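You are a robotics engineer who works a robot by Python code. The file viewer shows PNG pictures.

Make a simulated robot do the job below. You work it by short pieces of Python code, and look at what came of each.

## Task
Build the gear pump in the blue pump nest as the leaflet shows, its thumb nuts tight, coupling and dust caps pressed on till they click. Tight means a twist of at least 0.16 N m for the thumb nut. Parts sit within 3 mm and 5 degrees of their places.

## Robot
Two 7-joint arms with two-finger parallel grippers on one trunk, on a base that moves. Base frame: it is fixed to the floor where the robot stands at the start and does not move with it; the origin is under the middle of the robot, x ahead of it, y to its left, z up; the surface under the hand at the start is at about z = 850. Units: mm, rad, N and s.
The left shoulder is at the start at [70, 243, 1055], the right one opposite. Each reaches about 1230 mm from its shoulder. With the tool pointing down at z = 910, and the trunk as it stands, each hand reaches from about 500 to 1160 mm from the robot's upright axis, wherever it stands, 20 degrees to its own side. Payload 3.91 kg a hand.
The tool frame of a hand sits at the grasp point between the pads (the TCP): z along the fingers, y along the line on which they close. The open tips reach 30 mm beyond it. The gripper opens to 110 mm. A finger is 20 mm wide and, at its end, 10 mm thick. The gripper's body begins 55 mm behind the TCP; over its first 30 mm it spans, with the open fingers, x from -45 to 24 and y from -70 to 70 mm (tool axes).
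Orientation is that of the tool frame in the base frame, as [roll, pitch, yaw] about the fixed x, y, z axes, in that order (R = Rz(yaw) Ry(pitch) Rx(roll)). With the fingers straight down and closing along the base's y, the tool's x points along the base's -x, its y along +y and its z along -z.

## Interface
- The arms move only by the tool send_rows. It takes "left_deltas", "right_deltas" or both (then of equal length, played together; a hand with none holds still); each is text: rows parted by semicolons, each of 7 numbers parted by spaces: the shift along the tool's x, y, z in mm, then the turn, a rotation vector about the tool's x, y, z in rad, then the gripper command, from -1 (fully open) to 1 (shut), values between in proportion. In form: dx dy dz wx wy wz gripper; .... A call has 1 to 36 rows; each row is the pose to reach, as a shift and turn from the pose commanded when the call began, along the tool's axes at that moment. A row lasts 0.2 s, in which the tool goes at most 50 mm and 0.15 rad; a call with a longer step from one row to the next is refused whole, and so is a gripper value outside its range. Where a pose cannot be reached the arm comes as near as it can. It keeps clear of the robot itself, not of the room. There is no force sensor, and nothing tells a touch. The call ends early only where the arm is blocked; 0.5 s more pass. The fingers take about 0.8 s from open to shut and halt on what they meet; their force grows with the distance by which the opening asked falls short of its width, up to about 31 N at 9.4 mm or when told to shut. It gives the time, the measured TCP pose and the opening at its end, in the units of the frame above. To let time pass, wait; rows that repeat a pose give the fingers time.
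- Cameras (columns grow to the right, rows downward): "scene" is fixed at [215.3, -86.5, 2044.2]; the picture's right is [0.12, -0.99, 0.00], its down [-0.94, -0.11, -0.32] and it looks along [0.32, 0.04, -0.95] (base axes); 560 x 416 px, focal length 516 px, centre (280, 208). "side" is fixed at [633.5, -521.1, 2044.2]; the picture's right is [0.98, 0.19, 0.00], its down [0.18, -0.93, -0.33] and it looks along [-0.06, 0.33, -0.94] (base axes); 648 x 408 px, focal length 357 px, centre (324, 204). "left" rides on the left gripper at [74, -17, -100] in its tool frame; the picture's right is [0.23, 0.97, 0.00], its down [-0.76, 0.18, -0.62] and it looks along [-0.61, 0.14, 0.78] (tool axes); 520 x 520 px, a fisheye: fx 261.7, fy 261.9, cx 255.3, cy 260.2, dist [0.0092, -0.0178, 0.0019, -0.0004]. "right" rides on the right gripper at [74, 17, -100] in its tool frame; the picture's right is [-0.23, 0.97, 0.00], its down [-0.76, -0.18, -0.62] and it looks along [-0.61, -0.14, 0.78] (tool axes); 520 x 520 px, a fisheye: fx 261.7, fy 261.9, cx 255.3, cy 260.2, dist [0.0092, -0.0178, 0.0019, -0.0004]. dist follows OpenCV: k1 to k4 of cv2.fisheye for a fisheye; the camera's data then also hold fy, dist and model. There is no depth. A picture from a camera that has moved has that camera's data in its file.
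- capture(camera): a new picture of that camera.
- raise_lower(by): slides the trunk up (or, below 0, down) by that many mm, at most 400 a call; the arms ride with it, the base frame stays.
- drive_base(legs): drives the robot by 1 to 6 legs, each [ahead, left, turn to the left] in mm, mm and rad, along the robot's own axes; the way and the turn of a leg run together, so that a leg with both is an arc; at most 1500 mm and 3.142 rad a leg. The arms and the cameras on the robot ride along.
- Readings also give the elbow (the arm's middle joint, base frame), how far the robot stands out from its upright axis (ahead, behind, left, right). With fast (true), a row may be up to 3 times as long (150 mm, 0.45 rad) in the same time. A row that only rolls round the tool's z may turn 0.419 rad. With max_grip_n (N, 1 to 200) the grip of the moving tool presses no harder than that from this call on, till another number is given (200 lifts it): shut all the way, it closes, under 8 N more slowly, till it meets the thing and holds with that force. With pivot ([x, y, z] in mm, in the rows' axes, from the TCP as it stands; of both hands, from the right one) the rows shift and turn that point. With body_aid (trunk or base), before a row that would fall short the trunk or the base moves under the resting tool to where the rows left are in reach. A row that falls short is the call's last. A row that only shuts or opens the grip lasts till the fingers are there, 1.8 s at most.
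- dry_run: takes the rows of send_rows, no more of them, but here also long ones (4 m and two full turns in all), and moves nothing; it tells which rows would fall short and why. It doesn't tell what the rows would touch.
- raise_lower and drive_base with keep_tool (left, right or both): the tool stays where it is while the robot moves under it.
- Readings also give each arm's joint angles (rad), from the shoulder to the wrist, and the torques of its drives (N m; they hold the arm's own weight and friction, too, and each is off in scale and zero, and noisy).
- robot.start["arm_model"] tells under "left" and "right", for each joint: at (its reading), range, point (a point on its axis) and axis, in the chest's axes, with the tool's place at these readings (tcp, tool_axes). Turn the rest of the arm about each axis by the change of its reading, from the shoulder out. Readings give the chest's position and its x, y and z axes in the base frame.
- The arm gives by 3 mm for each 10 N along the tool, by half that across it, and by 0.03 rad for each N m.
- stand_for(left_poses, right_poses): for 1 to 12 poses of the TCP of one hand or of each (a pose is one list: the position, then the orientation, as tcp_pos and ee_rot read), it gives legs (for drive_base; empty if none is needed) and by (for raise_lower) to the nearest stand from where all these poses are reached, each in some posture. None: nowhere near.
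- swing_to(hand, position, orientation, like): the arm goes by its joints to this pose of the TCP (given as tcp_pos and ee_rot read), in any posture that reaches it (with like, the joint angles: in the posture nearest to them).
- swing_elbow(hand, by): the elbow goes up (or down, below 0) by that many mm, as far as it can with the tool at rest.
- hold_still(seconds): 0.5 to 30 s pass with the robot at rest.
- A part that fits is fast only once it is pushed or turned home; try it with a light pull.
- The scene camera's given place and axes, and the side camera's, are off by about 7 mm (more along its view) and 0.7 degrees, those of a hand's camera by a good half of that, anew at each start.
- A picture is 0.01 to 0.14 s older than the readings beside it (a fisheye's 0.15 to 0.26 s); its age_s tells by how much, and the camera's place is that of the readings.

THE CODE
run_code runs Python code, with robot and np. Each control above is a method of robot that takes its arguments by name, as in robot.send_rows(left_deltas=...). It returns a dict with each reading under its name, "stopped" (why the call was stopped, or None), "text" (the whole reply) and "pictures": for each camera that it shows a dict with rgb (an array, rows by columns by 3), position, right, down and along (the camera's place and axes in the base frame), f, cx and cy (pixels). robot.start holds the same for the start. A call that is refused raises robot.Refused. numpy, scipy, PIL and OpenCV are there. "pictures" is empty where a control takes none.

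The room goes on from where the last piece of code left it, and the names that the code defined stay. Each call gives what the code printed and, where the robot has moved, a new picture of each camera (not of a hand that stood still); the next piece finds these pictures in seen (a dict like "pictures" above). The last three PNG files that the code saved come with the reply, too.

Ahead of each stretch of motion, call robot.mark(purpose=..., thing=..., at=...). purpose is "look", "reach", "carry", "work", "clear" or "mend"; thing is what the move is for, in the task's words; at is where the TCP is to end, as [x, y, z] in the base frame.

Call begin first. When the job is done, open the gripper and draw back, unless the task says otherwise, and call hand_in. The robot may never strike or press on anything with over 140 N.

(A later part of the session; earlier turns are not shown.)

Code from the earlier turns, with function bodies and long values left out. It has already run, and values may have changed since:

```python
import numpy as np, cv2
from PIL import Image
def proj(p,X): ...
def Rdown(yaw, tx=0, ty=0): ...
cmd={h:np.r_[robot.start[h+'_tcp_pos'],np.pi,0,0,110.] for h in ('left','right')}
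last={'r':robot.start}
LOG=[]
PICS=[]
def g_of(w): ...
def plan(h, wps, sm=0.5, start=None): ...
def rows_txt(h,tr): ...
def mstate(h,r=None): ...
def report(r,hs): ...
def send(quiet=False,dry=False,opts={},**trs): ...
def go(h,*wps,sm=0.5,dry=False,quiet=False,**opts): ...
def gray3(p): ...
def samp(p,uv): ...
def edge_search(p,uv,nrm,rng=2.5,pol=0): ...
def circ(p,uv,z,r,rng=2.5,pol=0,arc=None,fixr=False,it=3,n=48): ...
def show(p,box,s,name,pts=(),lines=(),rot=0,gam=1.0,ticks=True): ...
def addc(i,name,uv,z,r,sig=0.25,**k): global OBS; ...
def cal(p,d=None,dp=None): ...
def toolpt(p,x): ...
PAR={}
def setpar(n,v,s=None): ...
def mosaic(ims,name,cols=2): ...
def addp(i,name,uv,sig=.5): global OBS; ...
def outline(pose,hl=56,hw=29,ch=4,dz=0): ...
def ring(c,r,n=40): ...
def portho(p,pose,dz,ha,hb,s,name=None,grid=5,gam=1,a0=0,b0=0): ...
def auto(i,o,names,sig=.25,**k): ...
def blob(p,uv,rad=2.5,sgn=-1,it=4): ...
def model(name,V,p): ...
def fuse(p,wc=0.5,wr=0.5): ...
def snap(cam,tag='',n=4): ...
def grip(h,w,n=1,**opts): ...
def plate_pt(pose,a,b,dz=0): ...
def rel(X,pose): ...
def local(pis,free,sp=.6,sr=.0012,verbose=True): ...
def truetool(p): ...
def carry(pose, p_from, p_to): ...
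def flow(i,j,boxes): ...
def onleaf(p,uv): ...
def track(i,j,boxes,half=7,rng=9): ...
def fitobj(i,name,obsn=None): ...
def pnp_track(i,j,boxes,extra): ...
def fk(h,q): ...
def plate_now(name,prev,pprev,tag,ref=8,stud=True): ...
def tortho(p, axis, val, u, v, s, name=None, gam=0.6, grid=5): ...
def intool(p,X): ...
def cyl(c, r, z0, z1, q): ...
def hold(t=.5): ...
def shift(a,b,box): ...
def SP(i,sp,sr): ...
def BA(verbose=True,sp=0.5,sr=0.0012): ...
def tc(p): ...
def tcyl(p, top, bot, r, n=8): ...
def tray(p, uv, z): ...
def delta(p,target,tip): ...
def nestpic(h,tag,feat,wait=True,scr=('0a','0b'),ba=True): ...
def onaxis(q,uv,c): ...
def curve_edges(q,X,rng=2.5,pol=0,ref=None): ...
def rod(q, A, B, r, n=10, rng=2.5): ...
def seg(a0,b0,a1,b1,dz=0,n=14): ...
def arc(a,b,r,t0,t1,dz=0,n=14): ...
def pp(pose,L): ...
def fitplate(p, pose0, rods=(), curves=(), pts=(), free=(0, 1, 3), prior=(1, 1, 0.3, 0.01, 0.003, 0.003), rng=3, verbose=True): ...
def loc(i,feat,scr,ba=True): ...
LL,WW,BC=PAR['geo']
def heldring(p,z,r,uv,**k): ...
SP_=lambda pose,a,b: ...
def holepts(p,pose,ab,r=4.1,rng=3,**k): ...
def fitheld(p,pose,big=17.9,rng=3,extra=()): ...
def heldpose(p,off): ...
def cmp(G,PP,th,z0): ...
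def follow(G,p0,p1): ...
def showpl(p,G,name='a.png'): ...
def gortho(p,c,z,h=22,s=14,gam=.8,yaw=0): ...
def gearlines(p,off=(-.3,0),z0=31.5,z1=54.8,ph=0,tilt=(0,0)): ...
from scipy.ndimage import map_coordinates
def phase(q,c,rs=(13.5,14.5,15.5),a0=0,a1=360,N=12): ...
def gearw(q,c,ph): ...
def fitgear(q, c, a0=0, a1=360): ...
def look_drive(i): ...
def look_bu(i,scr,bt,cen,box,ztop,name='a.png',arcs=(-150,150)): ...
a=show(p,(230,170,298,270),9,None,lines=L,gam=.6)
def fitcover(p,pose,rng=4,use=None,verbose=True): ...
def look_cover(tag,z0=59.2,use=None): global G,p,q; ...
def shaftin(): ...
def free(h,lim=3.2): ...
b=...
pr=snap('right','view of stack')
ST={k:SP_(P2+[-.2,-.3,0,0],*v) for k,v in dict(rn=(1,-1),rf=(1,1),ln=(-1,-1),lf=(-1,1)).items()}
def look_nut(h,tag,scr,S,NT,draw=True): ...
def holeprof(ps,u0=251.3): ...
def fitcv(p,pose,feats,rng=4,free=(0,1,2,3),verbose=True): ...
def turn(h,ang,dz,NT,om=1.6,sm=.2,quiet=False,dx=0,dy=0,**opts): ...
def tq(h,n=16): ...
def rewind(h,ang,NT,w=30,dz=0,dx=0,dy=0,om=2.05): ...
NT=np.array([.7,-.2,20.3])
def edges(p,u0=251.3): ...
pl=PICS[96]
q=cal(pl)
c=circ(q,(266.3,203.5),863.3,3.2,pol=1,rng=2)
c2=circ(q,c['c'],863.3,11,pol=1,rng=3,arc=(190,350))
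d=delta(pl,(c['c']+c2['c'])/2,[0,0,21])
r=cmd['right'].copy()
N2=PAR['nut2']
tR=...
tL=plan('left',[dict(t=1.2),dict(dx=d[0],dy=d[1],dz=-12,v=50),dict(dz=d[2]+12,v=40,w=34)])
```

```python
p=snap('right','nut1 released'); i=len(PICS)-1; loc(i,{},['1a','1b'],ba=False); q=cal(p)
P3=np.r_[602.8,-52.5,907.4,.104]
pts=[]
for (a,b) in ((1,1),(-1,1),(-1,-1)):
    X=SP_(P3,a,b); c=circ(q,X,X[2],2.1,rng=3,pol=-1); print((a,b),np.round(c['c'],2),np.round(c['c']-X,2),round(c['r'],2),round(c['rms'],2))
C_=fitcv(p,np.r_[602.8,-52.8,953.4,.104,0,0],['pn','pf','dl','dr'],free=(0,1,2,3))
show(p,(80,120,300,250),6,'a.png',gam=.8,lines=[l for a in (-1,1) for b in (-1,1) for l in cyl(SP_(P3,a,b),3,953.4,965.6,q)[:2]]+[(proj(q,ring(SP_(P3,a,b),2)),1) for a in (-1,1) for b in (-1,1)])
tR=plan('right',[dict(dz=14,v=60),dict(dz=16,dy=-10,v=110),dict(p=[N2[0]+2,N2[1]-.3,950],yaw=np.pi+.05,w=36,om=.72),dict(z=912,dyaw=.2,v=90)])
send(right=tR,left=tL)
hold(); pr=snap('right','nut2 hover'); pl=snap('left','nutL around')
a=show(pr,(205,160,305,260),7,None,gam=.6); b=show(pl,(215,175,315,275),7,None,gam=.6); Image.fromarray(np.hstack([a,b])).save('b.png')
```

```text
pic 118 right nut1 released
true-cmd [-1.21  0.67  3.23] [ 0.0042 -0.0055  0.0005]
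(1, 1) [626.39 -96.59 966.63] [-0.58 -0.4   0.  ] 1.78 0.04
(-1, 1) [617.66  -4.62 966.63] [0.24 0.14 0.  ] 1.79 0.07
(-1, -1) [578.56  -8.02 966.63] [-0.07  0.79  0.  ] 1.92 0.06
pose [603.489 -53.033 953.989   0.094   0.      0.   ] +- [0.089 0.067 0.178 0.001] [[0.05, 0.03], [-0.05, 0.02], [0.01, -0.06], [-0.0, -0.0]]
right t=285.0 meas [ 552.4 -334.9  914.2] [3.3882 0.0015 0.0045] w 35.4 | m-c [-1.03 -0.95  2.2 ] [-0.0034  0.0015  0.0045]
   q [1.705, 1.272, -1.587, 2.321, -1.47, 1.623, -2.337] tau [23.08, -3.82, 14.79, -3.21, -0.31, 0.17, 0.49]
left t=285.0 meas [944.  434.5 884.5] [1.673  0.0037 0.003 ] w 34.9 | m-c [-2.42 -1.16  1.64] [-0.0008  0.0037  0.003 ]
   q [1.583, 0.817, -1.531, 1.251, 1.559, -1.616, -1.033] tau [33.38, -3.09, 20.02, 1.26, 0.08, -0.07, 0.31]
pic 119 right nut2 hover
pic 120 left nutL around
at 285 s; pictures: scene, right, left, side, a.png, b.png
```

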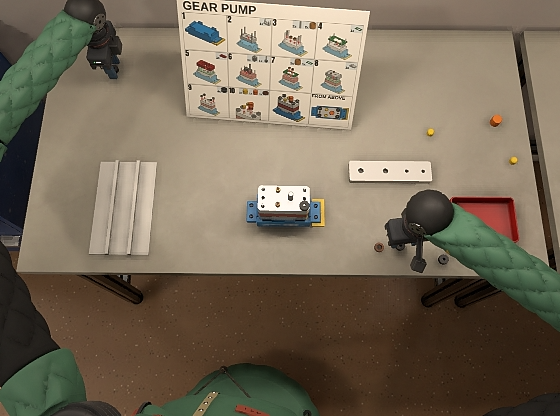

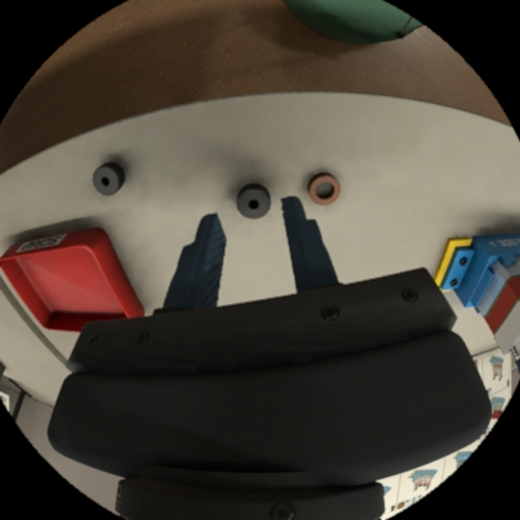

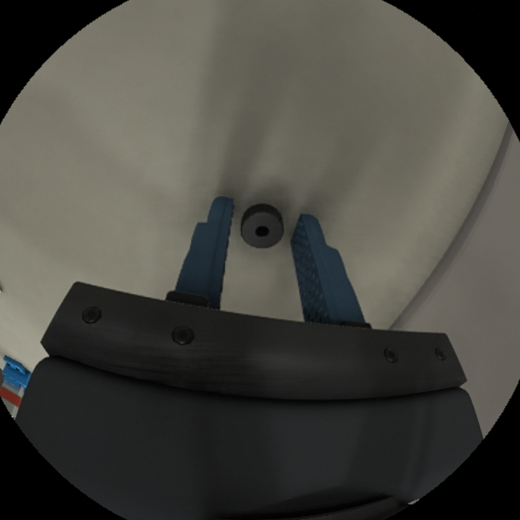

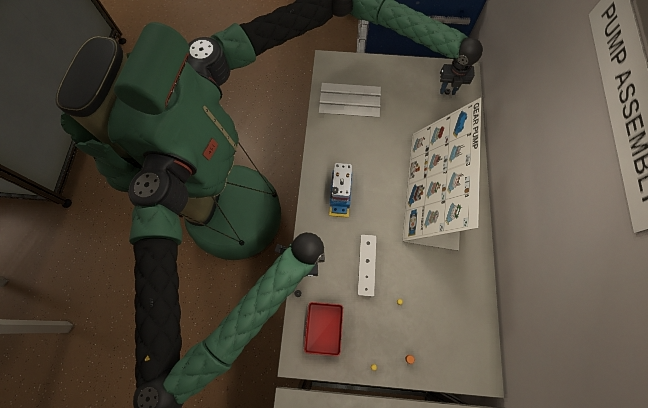

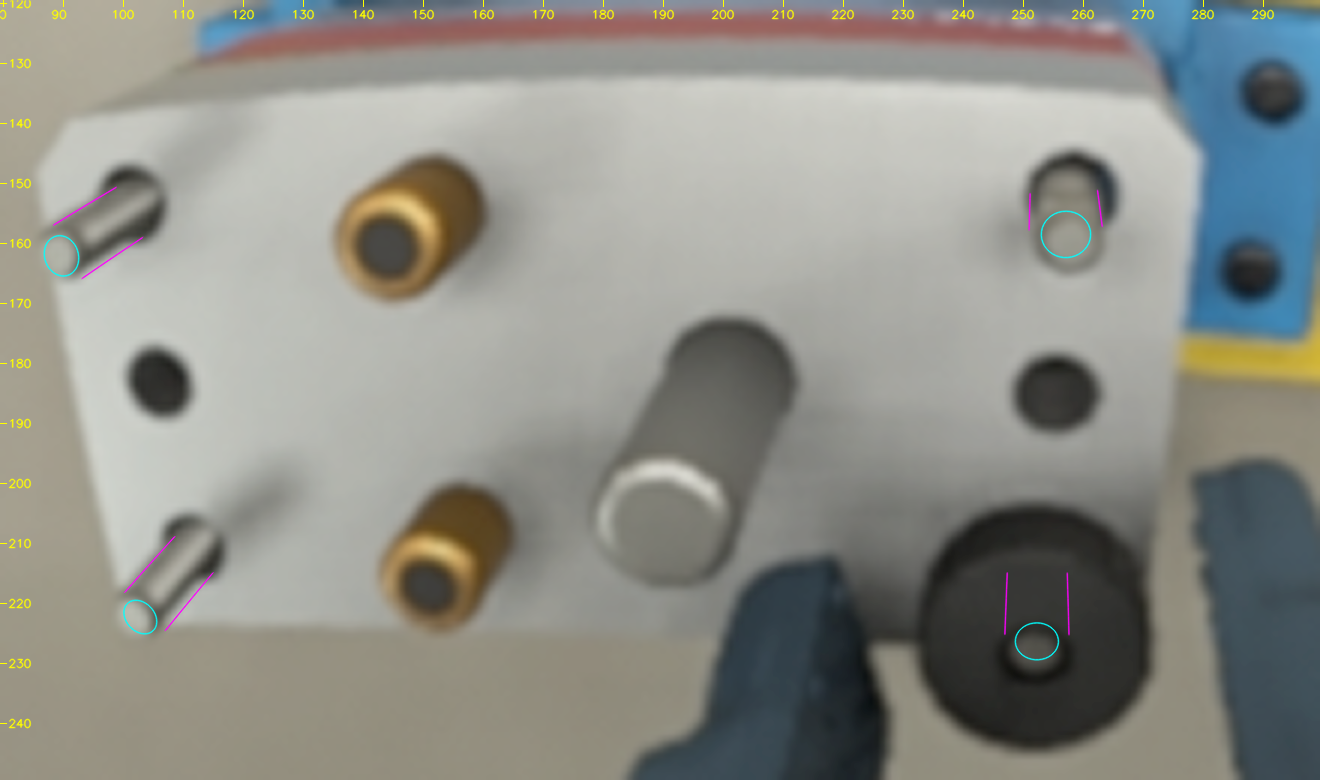

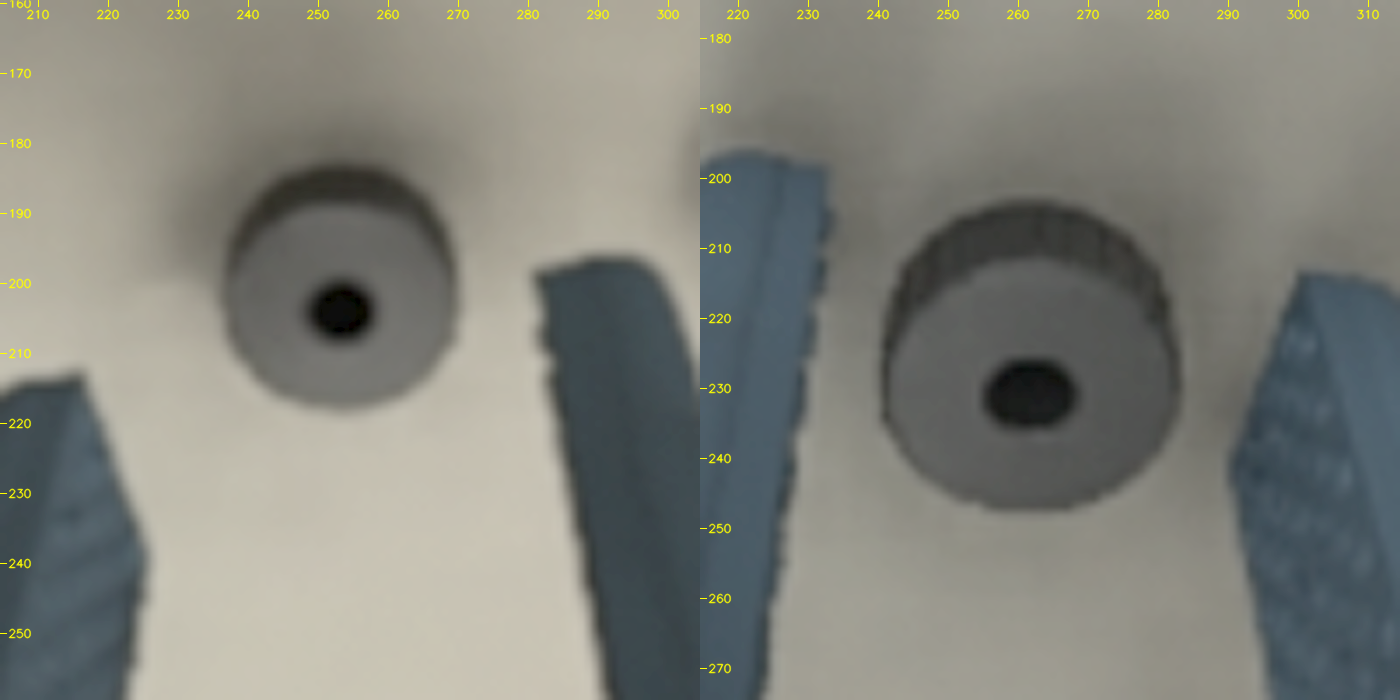

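```python
def findnut(p,uv,z=863.0):
    q=cal(p); y=np.degrees(p['cmd'][3])
    c=circ(q,uv,z,3.2,pol=1,rng=2); c2=circ(q,c['c'],z,11,pol=1,rng=3,arc=(y+100,y+260)); X=(c['c']+c2['c'])/2
    print(np.round(c['c'],2),round(c['r'],2),np.round(c2['c'],2),round(c2['r'],2),round(c2['rms'],2),'in tool',np.round(intool(p,X),2)); return X
XL=findnut(pl,(261.7,231)); XR=findnut(pr,(253.2,204))
dL=delta(pl,XL,[0,0,21]); dR=delta(pr,XR,[0,0,21]); print(dL,dR)
ST.update(rf=np.array([626.4,-96.6,966.6]),lf=np.array([617.5,-4.7,966.6]),ln=np.array([578.6,-8.2,966.6]))
robot.mark(purpose='reach',thing='second thumb nut',at=list(XL+[0,0,21]))
q=cmd['left'].copy(); q[:3]+=dL; q[6]=29; q2=q.copy(); q2[6]=0
send(left=np.array([q,q2,q2]))
S=ST['lf']; robot.mark(purpose='carry',thing='second thumb nut',at=[S[0],S[1],992])
tL=plan('left',[dict(dz=15,v=60),dict(p=[790,370,975],dyaw=.75,om=.72),dict(p=[640,60,1016],yaw=4.0,om=.72),dict(p=[S[0]+1.6,S[1]+.4,1014],yaw=4.3,v=110),dict(z=1003.5,v=40)])
tR=plan('right',[dict(t=.3),dict(dx=dR[0],dy=dR[1],dz=-12,v=50),dict(dz=dR[2]+12,v=40,w=33)])
send(left=tL,dry=True)
send(left=tL,right=tR)
hold(); pl=snap('left','nutL over stud'); pr=snap('right','nut2 around')
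show(pl,(130,90,390,320),5,'a.png',gam=.7)
```

```text
[942.82 433.57 863.  ] 3.39 [942.74 434.01 863.  ] 11.31 0.05 in tool [-0.64 -0.78 20.98]
[ 552.3  -333.72  863.  ] 3.22 [ 551.79 -333.76  863.  ] 11.11 0.06 in tool [-0.27  0.54 51.34]
[-0.70819484 -0.71977536  0.01860696] [  0.00457268   0.63816358 -30.34092956]
left t=286.7 meas [943.3 434.2 884. ] [ 1.674   0.0043 -0.0032] w 20.7 | m-c [-2.41 -0.74  1.12] [ 0.0002  0.0043 -0.0032]
   q [1.581, 0.82, -1.531, 1.26, 1.553, -1.611, -1.028] tau [33.18, -4.11, 19.76, 1.35, 0.07, -0.15, 0.18]
25 rows; every row is in reach
left t=292.0 meas [ 616.1   -5.6 1003.7] [ 4.2962  0.0021 -0.0003] w 20.7 | m-c [-3.  -1.3  0.2] [-0.0038  0.0021 -0.0003]
   q [1.819, 0.546, -1.545, 2.039, 1.822, -1.611, 2.655] tau [29.23, -3.65, 19.86, -4.28, -0.11, 0.08, 0.22]
right t=292.0 meas [ 551.2 -335.   884.9] [3.3932 0.0025 0.0048] w 32.9 | m-c [-2.24 -1.68  3.24] [0.0016 0.0025 0.0048]
   q [1.679, 1.271, -1.623, 2.327, -1.515, 1.585, -2.337] tau [22.63, -2.74, 14.2, -2.72, -0.47, -0.07, 0.48]
pic 121 left nutL over stud
pic 122 right nut2 around
at 293 s; pictures: scene, right, left, side, a.png
```

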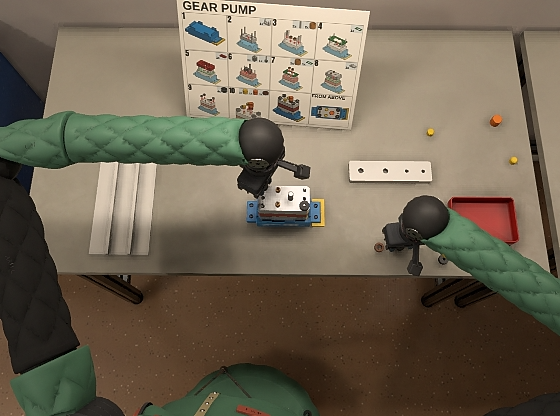

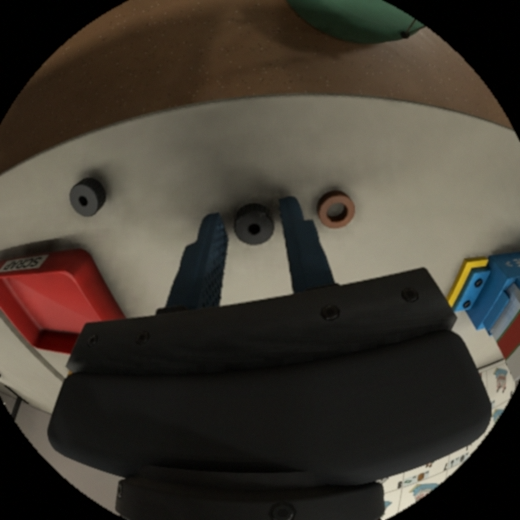

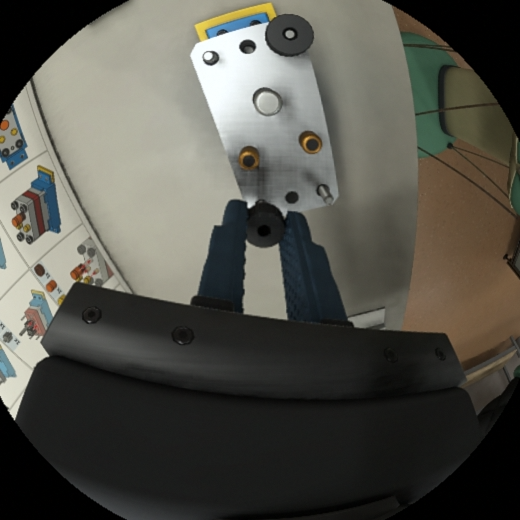

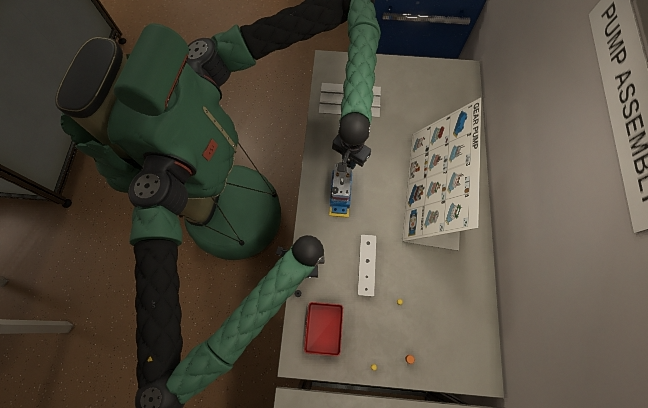

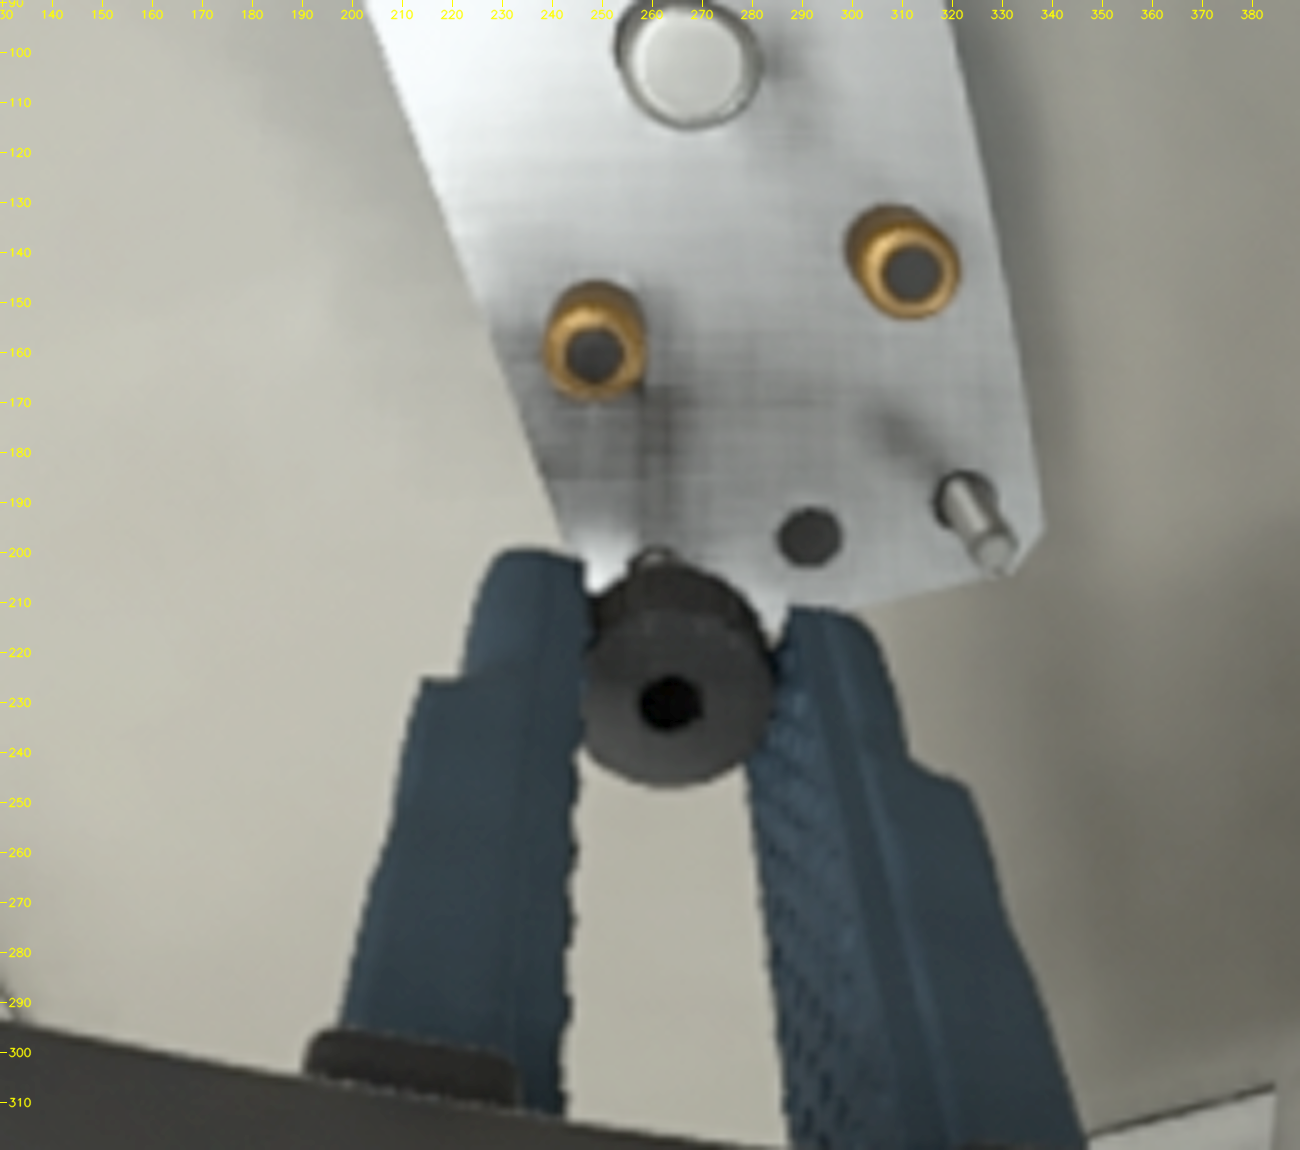

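```python
def studs_from(p,C0,feats,keys,verbose=True):
    q=cal(p); C_=fitcv(p,C0,feats,free=(0,1,2,3),verbose=verbose)
    AB=dict(rn=(1,-1),rf=(1,1),ln=(-1,-1),lf=(-1,1)); pts=[]
    for k in keys:
        a,b=AB[k]; X=plate_pt(C_,a*LL,b*WW,13.2); c=circ(q,X,X[2],1.9,rng=3,pol=-1); c=circ(q,c['c'],X[2],1.9,rng=1.5,pol=-1)
        print(k,'rel cover',np.round(rel(c['c'],C_)[:2]-[a*LL,b*WW],2),round(c['r'],2),round(c['rms'],2)); pts.append(((a*LL,b*WW,13.2),c['uv'],.2))
    Pq=fitplate(p,C_,pts=pts,free=(0,1,3),prior=(1,1,.3,.015,.003,.003),verbose=verbose)
    return C_,Pq
def heldnut(p,uv,z=21):
    y=np.degrees(p['cmd'][3]); a=heldring(p,z,3.2,uv,pol=1,rng=2); b=heldring(p,z,11,proj(cal(p),truetool(p)[0]+truetool(p)[1]@a[0]),pol=0,rng=2.5,arc=(y+140,y+220),fixr=True)
    print('hole',np.round(a[0],2),round(a[1],2),'rim',np.round(b[0],2)); return np.array([(a[0][0]+b[0][0])/2,a[0][1]*.7,z])
p=PICS[121]; tc(p)
C_,Pq=studs_from(p,np.r_[603.3,-53,953.6,.095,0,0],['pn','pf','dl','dr'],['rf','ln','rn'])
S=plate_pt(Pq,-LL,WW,13.2); NTL=heldnut(p,(263.7,230)); d=delta(p,S,NTL+[0,0,13.5]); print(S,NTL,d)
q=cal(p); show(p,(235,180,345,255),10,'a.png',gam=.6,lines=[(l,2) for b in(-1,1) for l in cyl(plate_pt(Pq,-LL,b*WW),3,C_[2],C_[2]+12.2,q)]+[(proj(q,ring(plate_pt(C_,-LL,b*WW),4.1)),1) for b in (-1,0,1)]+tcyl(p,NTL,NTL+[0,0,9.5],11))
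```

```text
true-cmd [-3.12 -1.96  0.89] [-0.0053  0.001  -0.0004]
pose [601.966 -53.322 953.072   0.098   0.      0.   ] +- [0.044 0.059 0.182 0.001] [[-0.0, 0.04], [0.08, -0.04], [-0.04, 0.02], [-0.04, -0.01]]
rf rel cover [-0.43 -0.71] 2.03 0.04
ln rel cover [-0.63 -0.55] 1.71 0.08
rn rel cover [-0.45 -0.82] 2.09 0.03
pose [601.274 -52.908 953.072   0.095   0.      0.   ] +- [0.071 0.079 0.001] [[0.1, -0.03], [-0.04, -0.16], [-0.08, 0.15]]
hole [-0.29  0.14 21.  ] 3.45 rim [-0.07  0.22 21.  ]
[616.31969297  -5.29752964 966.27194492] [-0.17785816  0.10055159 21.        ] [ 0.34450654  0.72764535 -3.61855702]
at 293 s; pictures: a.png
```

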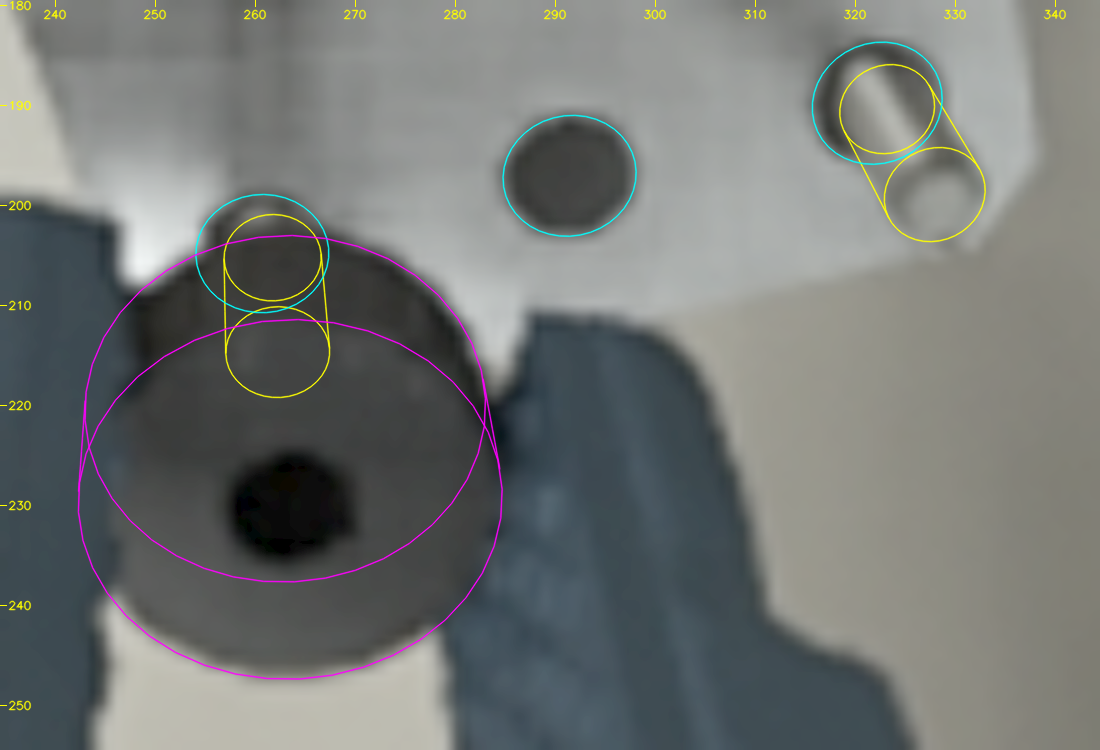

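```python
z0=mstate('left')[2]-cmd['left'][2]
go('left',dict(dx=d[0],dy=d[1],dz=-.6,t=.2),dict(dz=d[2]+.6-4.5,v=10),sm=.2)
if free('left',3.0): go('left',dict(dz=-5,v=12),sm=.2)
hold(); report(last['r'],['left']); p=snap('left','nutL on thread')
C_,Pq=studs_from(p,C_,['pn','pf','dl','dr'],['rf','ln']); t,R=truetool(p); print('nut top',np.round(rel(t+R@NTL,Pq)-[-LL,WW,0],2))
show(p,(235,190,295,255),10,'a.png',gam=.5)
```

```text
left t=294.4 meas [617.2  -5.2 997.4] [4.3032 0.0025 0.0007] w 20.7 | m-c [-2.24 -1.63  2.02] [0.0032 0.0025 0.0007]
   q [1.81, 0.55, -1.55, 2.044, 1.812, -1.606, 2.662] tau [28.58, -3.19, 19.95, -4.36, -0.05, -0.09, 0.32]
left t=295.4 meas [616.7  -3.2 992. ] [ 4.3032 -0.0016  0.0013] w 20.6 | m-c [-2.74  0.37  1.62] [ 0.0032 -0.0016  0.0013]
   q [1.803, 0.552, -1.552, 2.047, 1.805, -1.599, 2.663] tau [29.0, -2.48, 18.9, -3.35, -0.01, -0.74, 0.21]
left t=295.9 meas [616.8  -3.2 992. ] [ 4.3032 -0.0016  0.0013] w 20.6 | m-c [-2.64  0.37  1.62] [ 0.0032 -0.0016  0.0013]
   q [1.803, 0.552, -1.552, 2.047, 1.805, -1.599, 2.662] tau [28.22, -2.06, 18.88, -4.19, -0.01, -0.79, 0.29]
pic 123 left nutL on thread
pose [602.758 -53.05  953.463   0.104   0.      0.   ] +- [0.045 0.054 0.157 0.001] [[0.02, 0.06], [0.14, -0.03], [-0.1, -0.01], [-0.06, -0.02]]
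rf rel cover [-0.46 -0.75] 1.99 0.03
ln rel cover [-0.71 -0.67] 1.91 0.09
pose [602.008 -52.572 953.463   0.103   0.      0.   ] +- [0.079 0.1   0.002] [[0.08, 0.1], [-0.1, -0.19]]
nut top [-0.69  0.37 17.76]
at 296 s; pictures: scene, left, side, a.png
```

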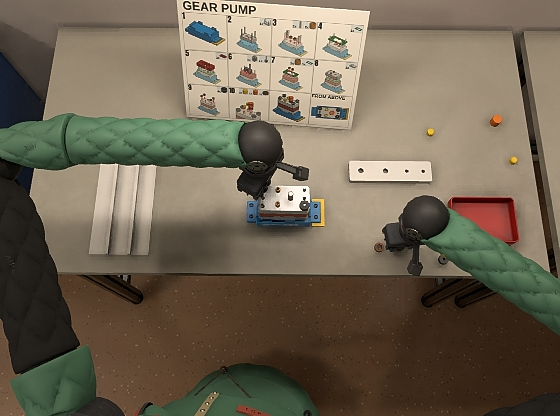

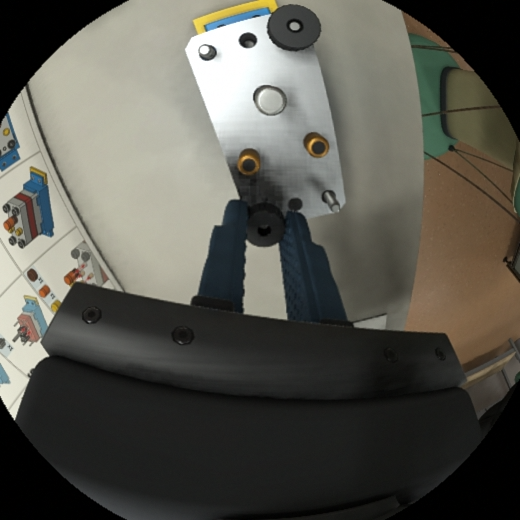

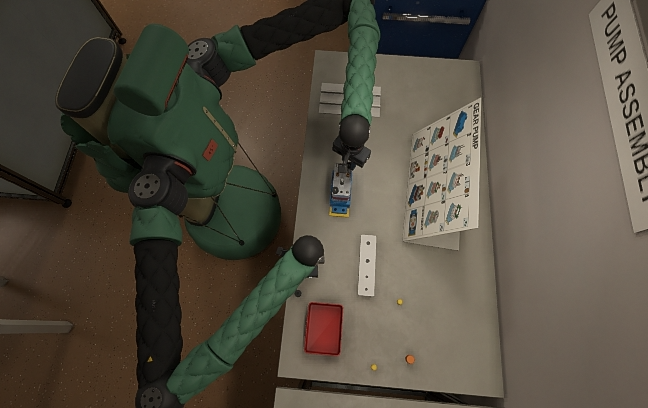

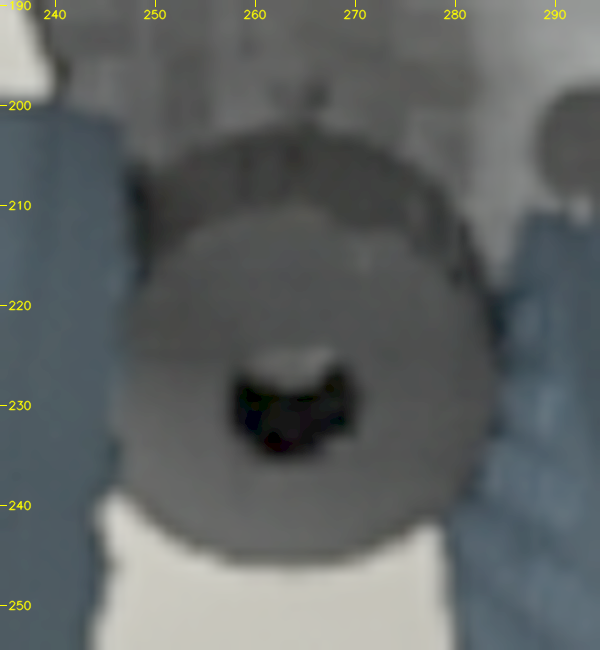

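```python
def regrip(h,ang,NT,dz=0,lift=9,w=28,dx=0,dy=0):
    # open, rise over the neighbours while winding back, come down and close
    q0=cmd[h].copy(); q0[6]=w; n=int(np.ceil((ang-.56)/.41)); ys=np.r_[.14,.28,.28+(ang-.56)*np.arange(1,n+1)/n,ang-.14,ang]
    zs=np.r_[lift*.6,lift,np.full(n,lift),dz+(lift-dz)*.4,dz]; o0=Rdown(*q0[3:6])@np.r_[NT[:2],0]; T=[q0]
    for y,z in zip(ys,zs):
        r=q0.copy(); r[3]+=y; r[2]+=z; r[:2]+=np.array([dx,dy])*y/ang; r[:3]+=o0-Rdown(*r[3:6])@np.r_[NT[:2],0]; T.append(r)
    return np.array(T)
def close(h,**k): r=cmd[h].copy(); r[6]=0; return send(**{h:np.array([r])},**k)
robot.mark(purpose='work',thing='second thumb nut',at=[S[0],S[1],990])
print(np.round(cmd['left'],2))
turn('left',-5.45,-1.8,NTL,dy=-.4)
hold(); report(last['r'],['left']); p=snap('left','nutL a')
C_,Pq=studs_from(p,C_,['pn','pf','dl','dr'],['rf','ln']); t,R=truetool(p); print('nut top',np.round(rel(t+R@NTL,Pq)-[-LL,WW,0],2))
Image.fromarray(np.hstack([show(x,(235,190,295,255),9,None,gam=.5) for x in PICS[-2:]])).save('a.png')
```

```text
[619.44  -3.57 990.38   4.3    0.     0.     0.  ]
left t=300.1 meas [617.4  -4.7 990.8] [-1.153   0.0007  0.0009] w 19.6 | m-c [-2.19 -0.81  2.22] [-0.003   0.0007  0.0009]
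   q [1.604, 0.527, -1.326, 2.044, 1.712, -1.787, -2.761] tau [26.46, -1.25, 17.11, -0.95, -0.03, -0.79, 0.35]
left t=300.6 meas [617.4  -4.7 990.8] [-1.155  -0.0002  0.0005] w 19.6 | m-c [-2.19 -0.81  2.22] [-0.005  -0.0002  0.0005]
   q [1.604, 0.527, -1.326, 2.044, 1.71, -1.787, -2.761] tau [28.19, -1.42, 16.33, -1.52, 0.02, -0.65, 0.2]
pic 124 left nutL a
pose [603.855 -52.36  953.351   0.108   0.      0.   ] +- [0.125 0.063 0.228 0.002] [[0.13, 0.05], [0.11, 0.2], [-0.57, -0.75], [-0.06, -0.05]]
rf rel cover [-0.53 -0.83] 1.81 0.04
ln rel cover [ 0.06 -1.04] 1.52 0.15
pose [602.796 -52.136 953.351   0.113   0.      0.   ] +- [0.12  0.124 0.002] [[0.05, -0.18], [-0.03, 0.5]]
nut top [ 0.03  0.59 16.5 ]
at 301 s; pictures: scene, left, side, a.png
```

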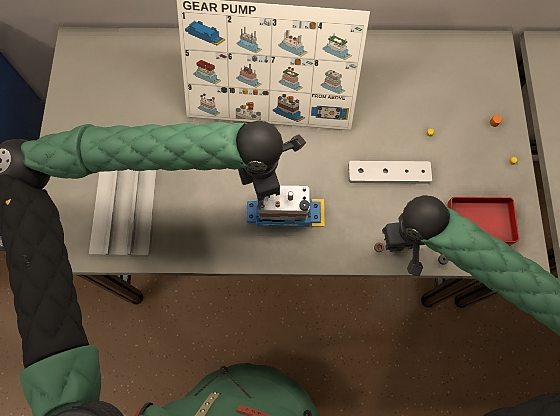

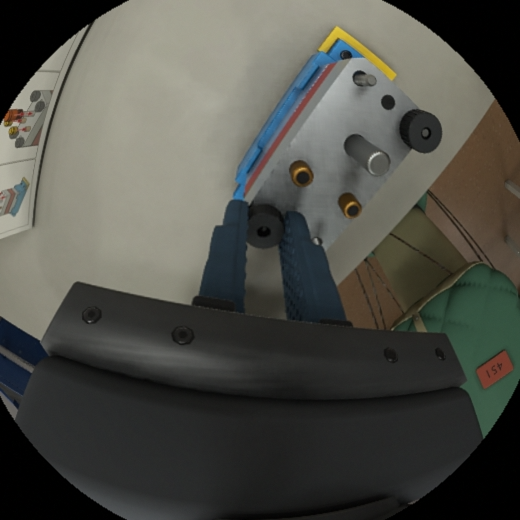

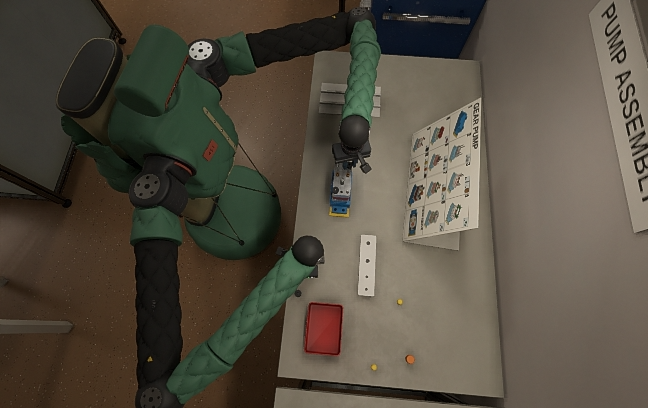

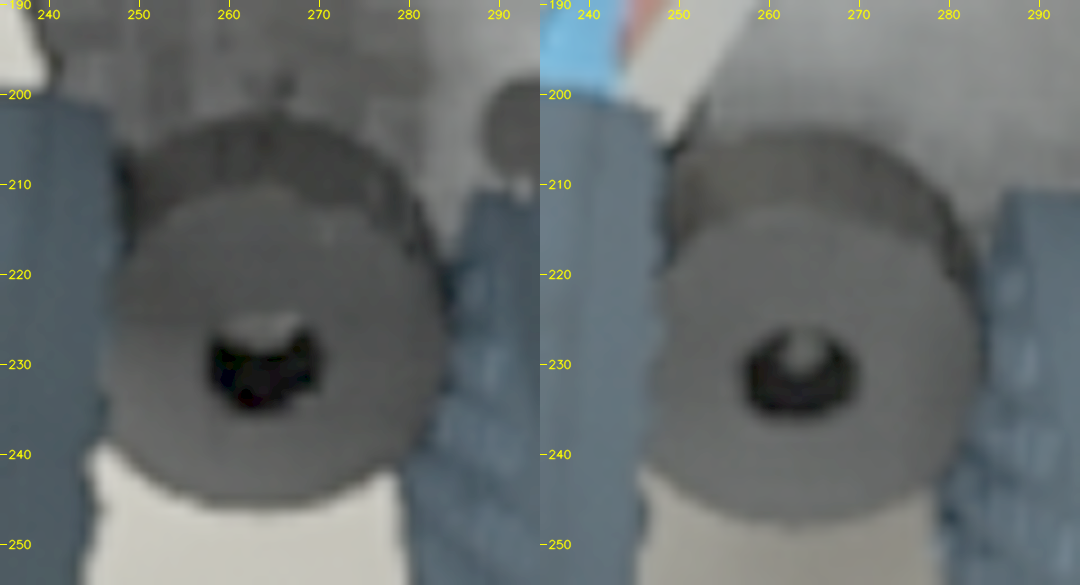

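```python
for k in range(3):
    send(left=regrip('left',5.45,NTL,dz=.7,dy=-.2 if k==0 else .3),quiet=True)
    close('left',quiet=True)
    r1=turn('left',-5.45,-1.3,NTL,dy=-.3)
    if r1['stopped'] or r1['left_joint torques'][6]<.0 or mstate('left')[3]-cmd['left'][3]>.01: break
hold(); report(last['r'],['left']); p=snap('left','nutL d')
C_,Pq=studs_from(p,C_,['pn','pf','dr'],['rf']); t,R=truetool(p); print('tcp over cover',t[2]-C_[2])
Image.fromarray(np.hstack([show(x,(235,190,295,255),9,None,gam=.5) for x in PICS[-2:]])).save('a.png')
```

```text
left t=309.8 meas [618.3  -5.2 989.5] [-1.155  -0.0038  0.0012] w 19.3 | m-c [-1.29 -0.81  1.52] [-0.005  -0.0038  0.0012]
   q [1.669, 0.539, -1.398, 2.046, 1.74, -1.723, -2.772] tau [28.49, -1.48, 19.02, -1.76, -0.01, -0.79, 0.22]
left t=318.8 meas [618.4  -4.5 988.8] [-1.152   0.0012  0.0023] w 19.8 | m-c [-1.19 -0.11  1.42] [-0.002   0.0012  0.0023]
   q [1.665, 0.541, -1.408, 2.047, 1.735, -1.717, -2.768] tau [29.12, -3.32, 19.59, -2.34, 0.0, -0.09, 0.54]
left t=327.6 meas [617.   -3.  987.8] [-1.146   0.006  -0.0012] w 19.7 | m-c [-2.59  1.39  1.02] [ 0.004   0.006  -0.0012]
   q [1.674, 0.541, -1.421, 2.049, 1.737, -1.71, -2.765] tau [28.44, -3.97, 18.67, -3.23, -0.27, 0.61, 0.54]
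left t=328.1 meas [617.   -3.1 987.8] [-1.153   0.0051 -0.0017] w 19.6 | m-c [-2.59  1.29  1.02] [-0.003   0.0051 -0.0017]
   q [1.676, 0.541, -1.421, 2.049, 1.735, -1.71, -2.768] tau [28.39, -4.53, 18.43, -2.89, -0.21, 0.67, 0.22]
pic 125 left nutL d
pose [603.297 -52.732 953.021   0.105   0.      0.   ] +- [0.12  0.056 0.21  0.002] [[-0.16, -0.01], [0.1, 0.05], [0.02, -0.06]]
rf rel cover [-0.51 -0.79] 1.88 0.04
pose [602.603 -52.235 953.021   0.102   0.      0.   ] +- [0.588 0.335 0.013] [[-0.0, -0.01]]
tcp over cover 34.906674032858064
at 328 s; pictures: scene, side, a.png
```

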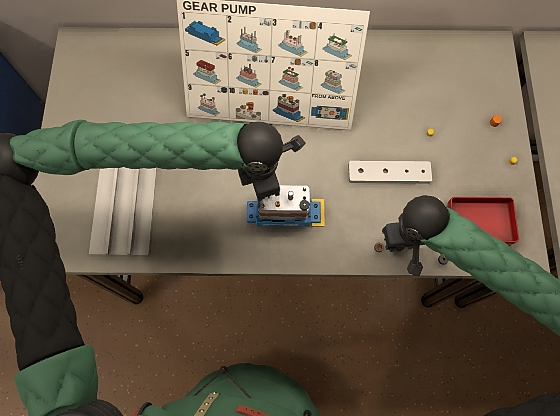

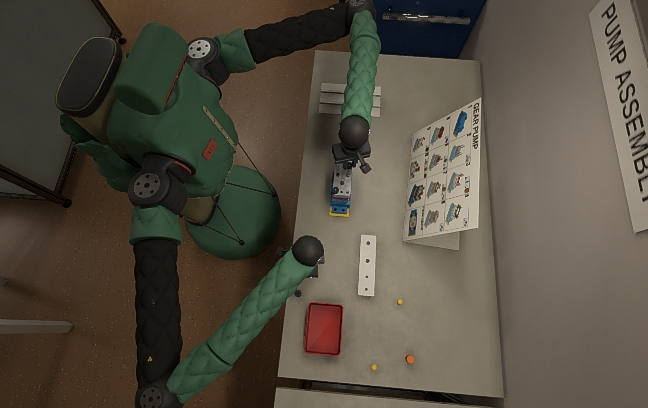

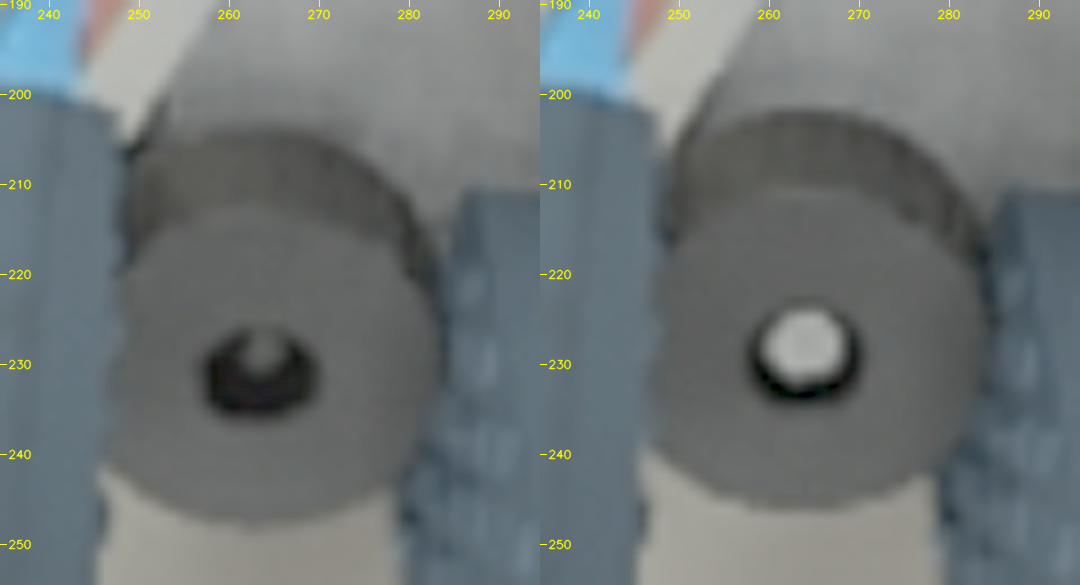

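```python
BASE=dict(right=(.497,1),left=(.233,-1))
def torque(h): return (last['r'][h+'_joint torques'][6]-BASE[h][0])*BASE[h][1]
def tighten(h,NT,steps,dz=-.25,**k):
    tot=0
    for a in steps:
        r1=turn(h,-a,dz*a/1.5,NT,quiet=True,**k); tot+=a; lag=mstate(h)[3]-cmd[h][3]
        print('turned %.2f torque %.2f lag %.4f w %.1f j7 %.2f'%(tot,torque(h),lag,r1[h+'_grip_width'],r1[h+'_joint angles'][6]))
        if r1['stopped']: break
        if torque(h)>.15 or lag>.009:
            hold(); report(last['r'],[h]); print('at rest',round(torque(h),2))
            if torque(h)>.15 or mstate(h)[3]-cmd[h][3]>.007: return True
    return False
send(left=regrip('left',5.45,NTL,dz=1.0,dy=.5),quiet=True); close('left',quiet=True)
ok=tighten('left',NTL,[2.6,1.0,1.0,.85]); print(ok)
p=snap('left','nutL e')
Image.fromarray(np.hstack([show(x,(235,190,295,255),9,None,gam=.5) for x in PICS[-2:]])).save('a.png')
```

```text
turned 2.60 torque -0.15 lag -0.0050 w 19.8 j7 0.04
turned 3.60 torque 0.12 lag 0.0070 w 19.7 j7 -0.93
turned 4.60 torque -0.16 lag -0.0020 w 20.4 j7 -1.93
turned 5.45 torque -0.06 lag 0.0040 w 20.3 j7 -2.77
False
pic 126 left nutL e
at 339 s; pictures: scene, side, a.png
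```

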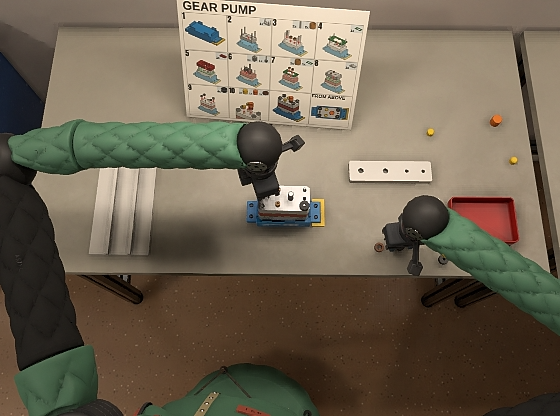

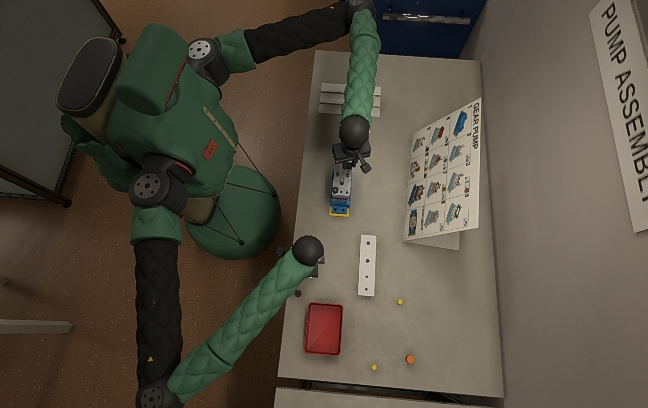

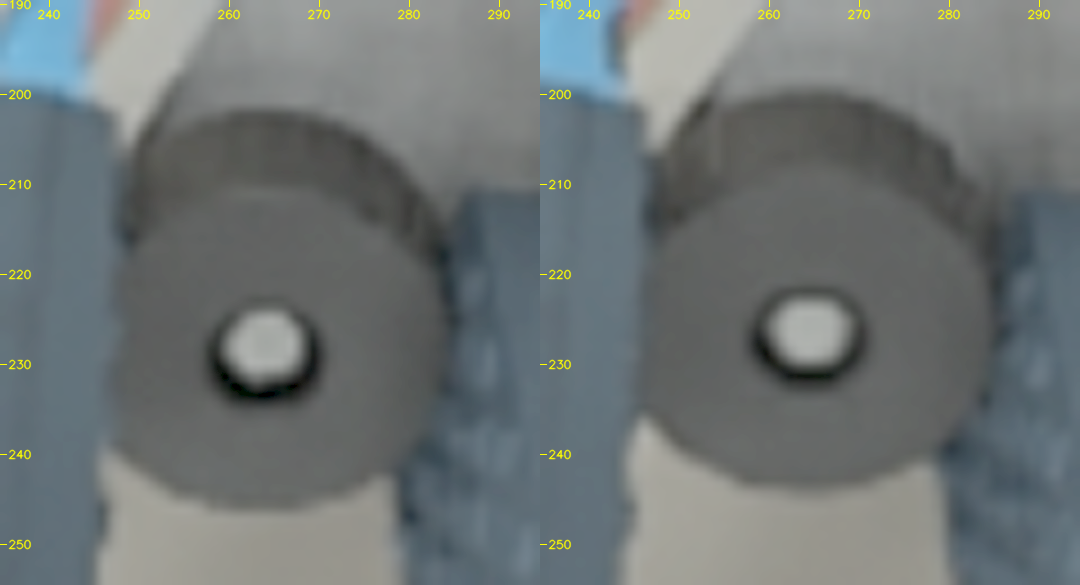

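```python
r1=turn('left',-.12,0,NTL,om=.15); print('torque',round(torque('left'),2))
hold(); report(last['r'],['left']); print('torque',round(torque('left'),2))
```

```text
left t=340.3 meas [618.1  -5.1 988.5] [-1.273  -0.0017 -0.0012] w 19.8 | m-c [-1.47 -1.19  1.63] [-0.003  -0.0017 -0.0012]
   q [1.677, 0.543, -1.421, 2.047, 1.74, -1.705, -2.89] tau [29.37, -2.85, 19.68, -4.89, -0.5, -0.34, 0.45]
torque -0.22
left t=340.8 meas [618.   -5.1 988.5] [-1.274  -0.0017 -0.0012] w 19.8 | m-c [-1.57 -1.19  1.63] [-0.004  -0.0017 -0.0012]
   q [1.677, 0.543, -1.421, 2.049, 1.738, -1.705, -2.892] tau [29.18, -2.12, 20.69, -4.0, -0.73, 0.22, 0.19]
torque 0.04
at 341 s; pictures: scene, left, side
```

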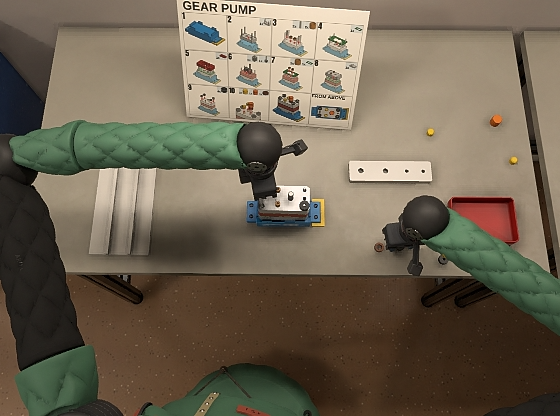

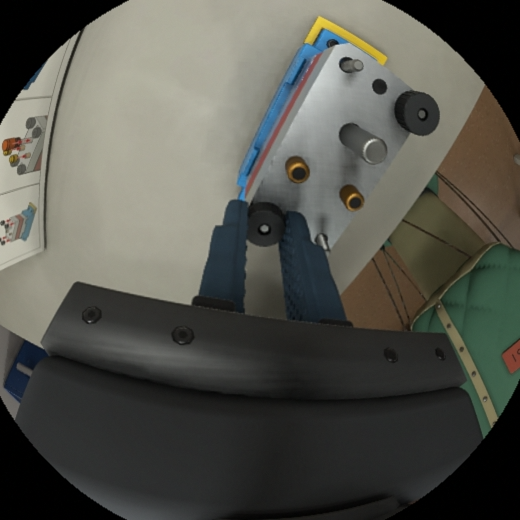

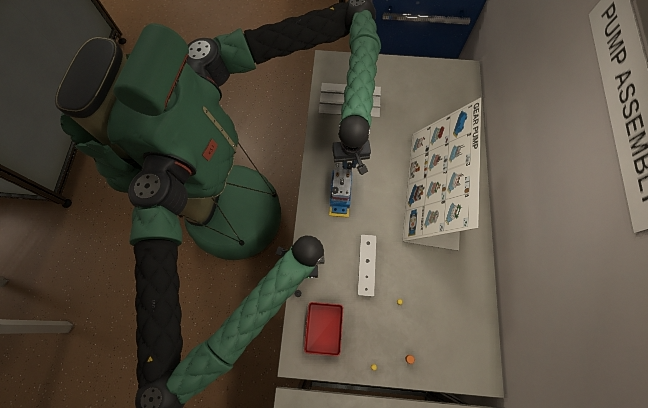

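```python
p0=snap('left','nutL before')
r1=turn('left',-.09,0,NTL,om=.15); print('torque',round(torque('left'),2))
hold(); report(last['r'],['left']); print('torque',round(torque('left'),2))
p=snap('left','nutL after')
Image.fromarray(np.hstack([show(x,(235,190,295,255),11,None,gam=.5) for x in PICS[-2:]])).save('a.png')
```

```text
pic 127 left nutL before
left t=341.8 meas [618.2  -5.2 988.5] [-1.348   0.0014  0.003 ] w 19.7 | m-c [-1.36 -1.28  1.63] [0.012  0.0014 0.003 ]
   q [1.674, 0.539, -1.415, 2.046, 1.742, -1.714, -2.967] tau [29.45, -1.9, 19.71, -2.51, -0.22, 0.05, 0.05]
torque 0.18
left t=342.3 meas [618.2  -5.2 988.5] [-1.354   0.0043  0.0036] w 19.5 | m-c [-1.36 -1.28  1.63] [0.006  0.0043 0.0036]
   q [1.674, 0.539, -1.415, 2.046, 1.742, -1.716, -2.969] tau [29.53, -3.1, 19.27, -2.6, -0.25, 0.18, 0.12]
torque 0.11
pic 128 left nutL after
at 342 s; pictures: scene, left, side, a.png
```

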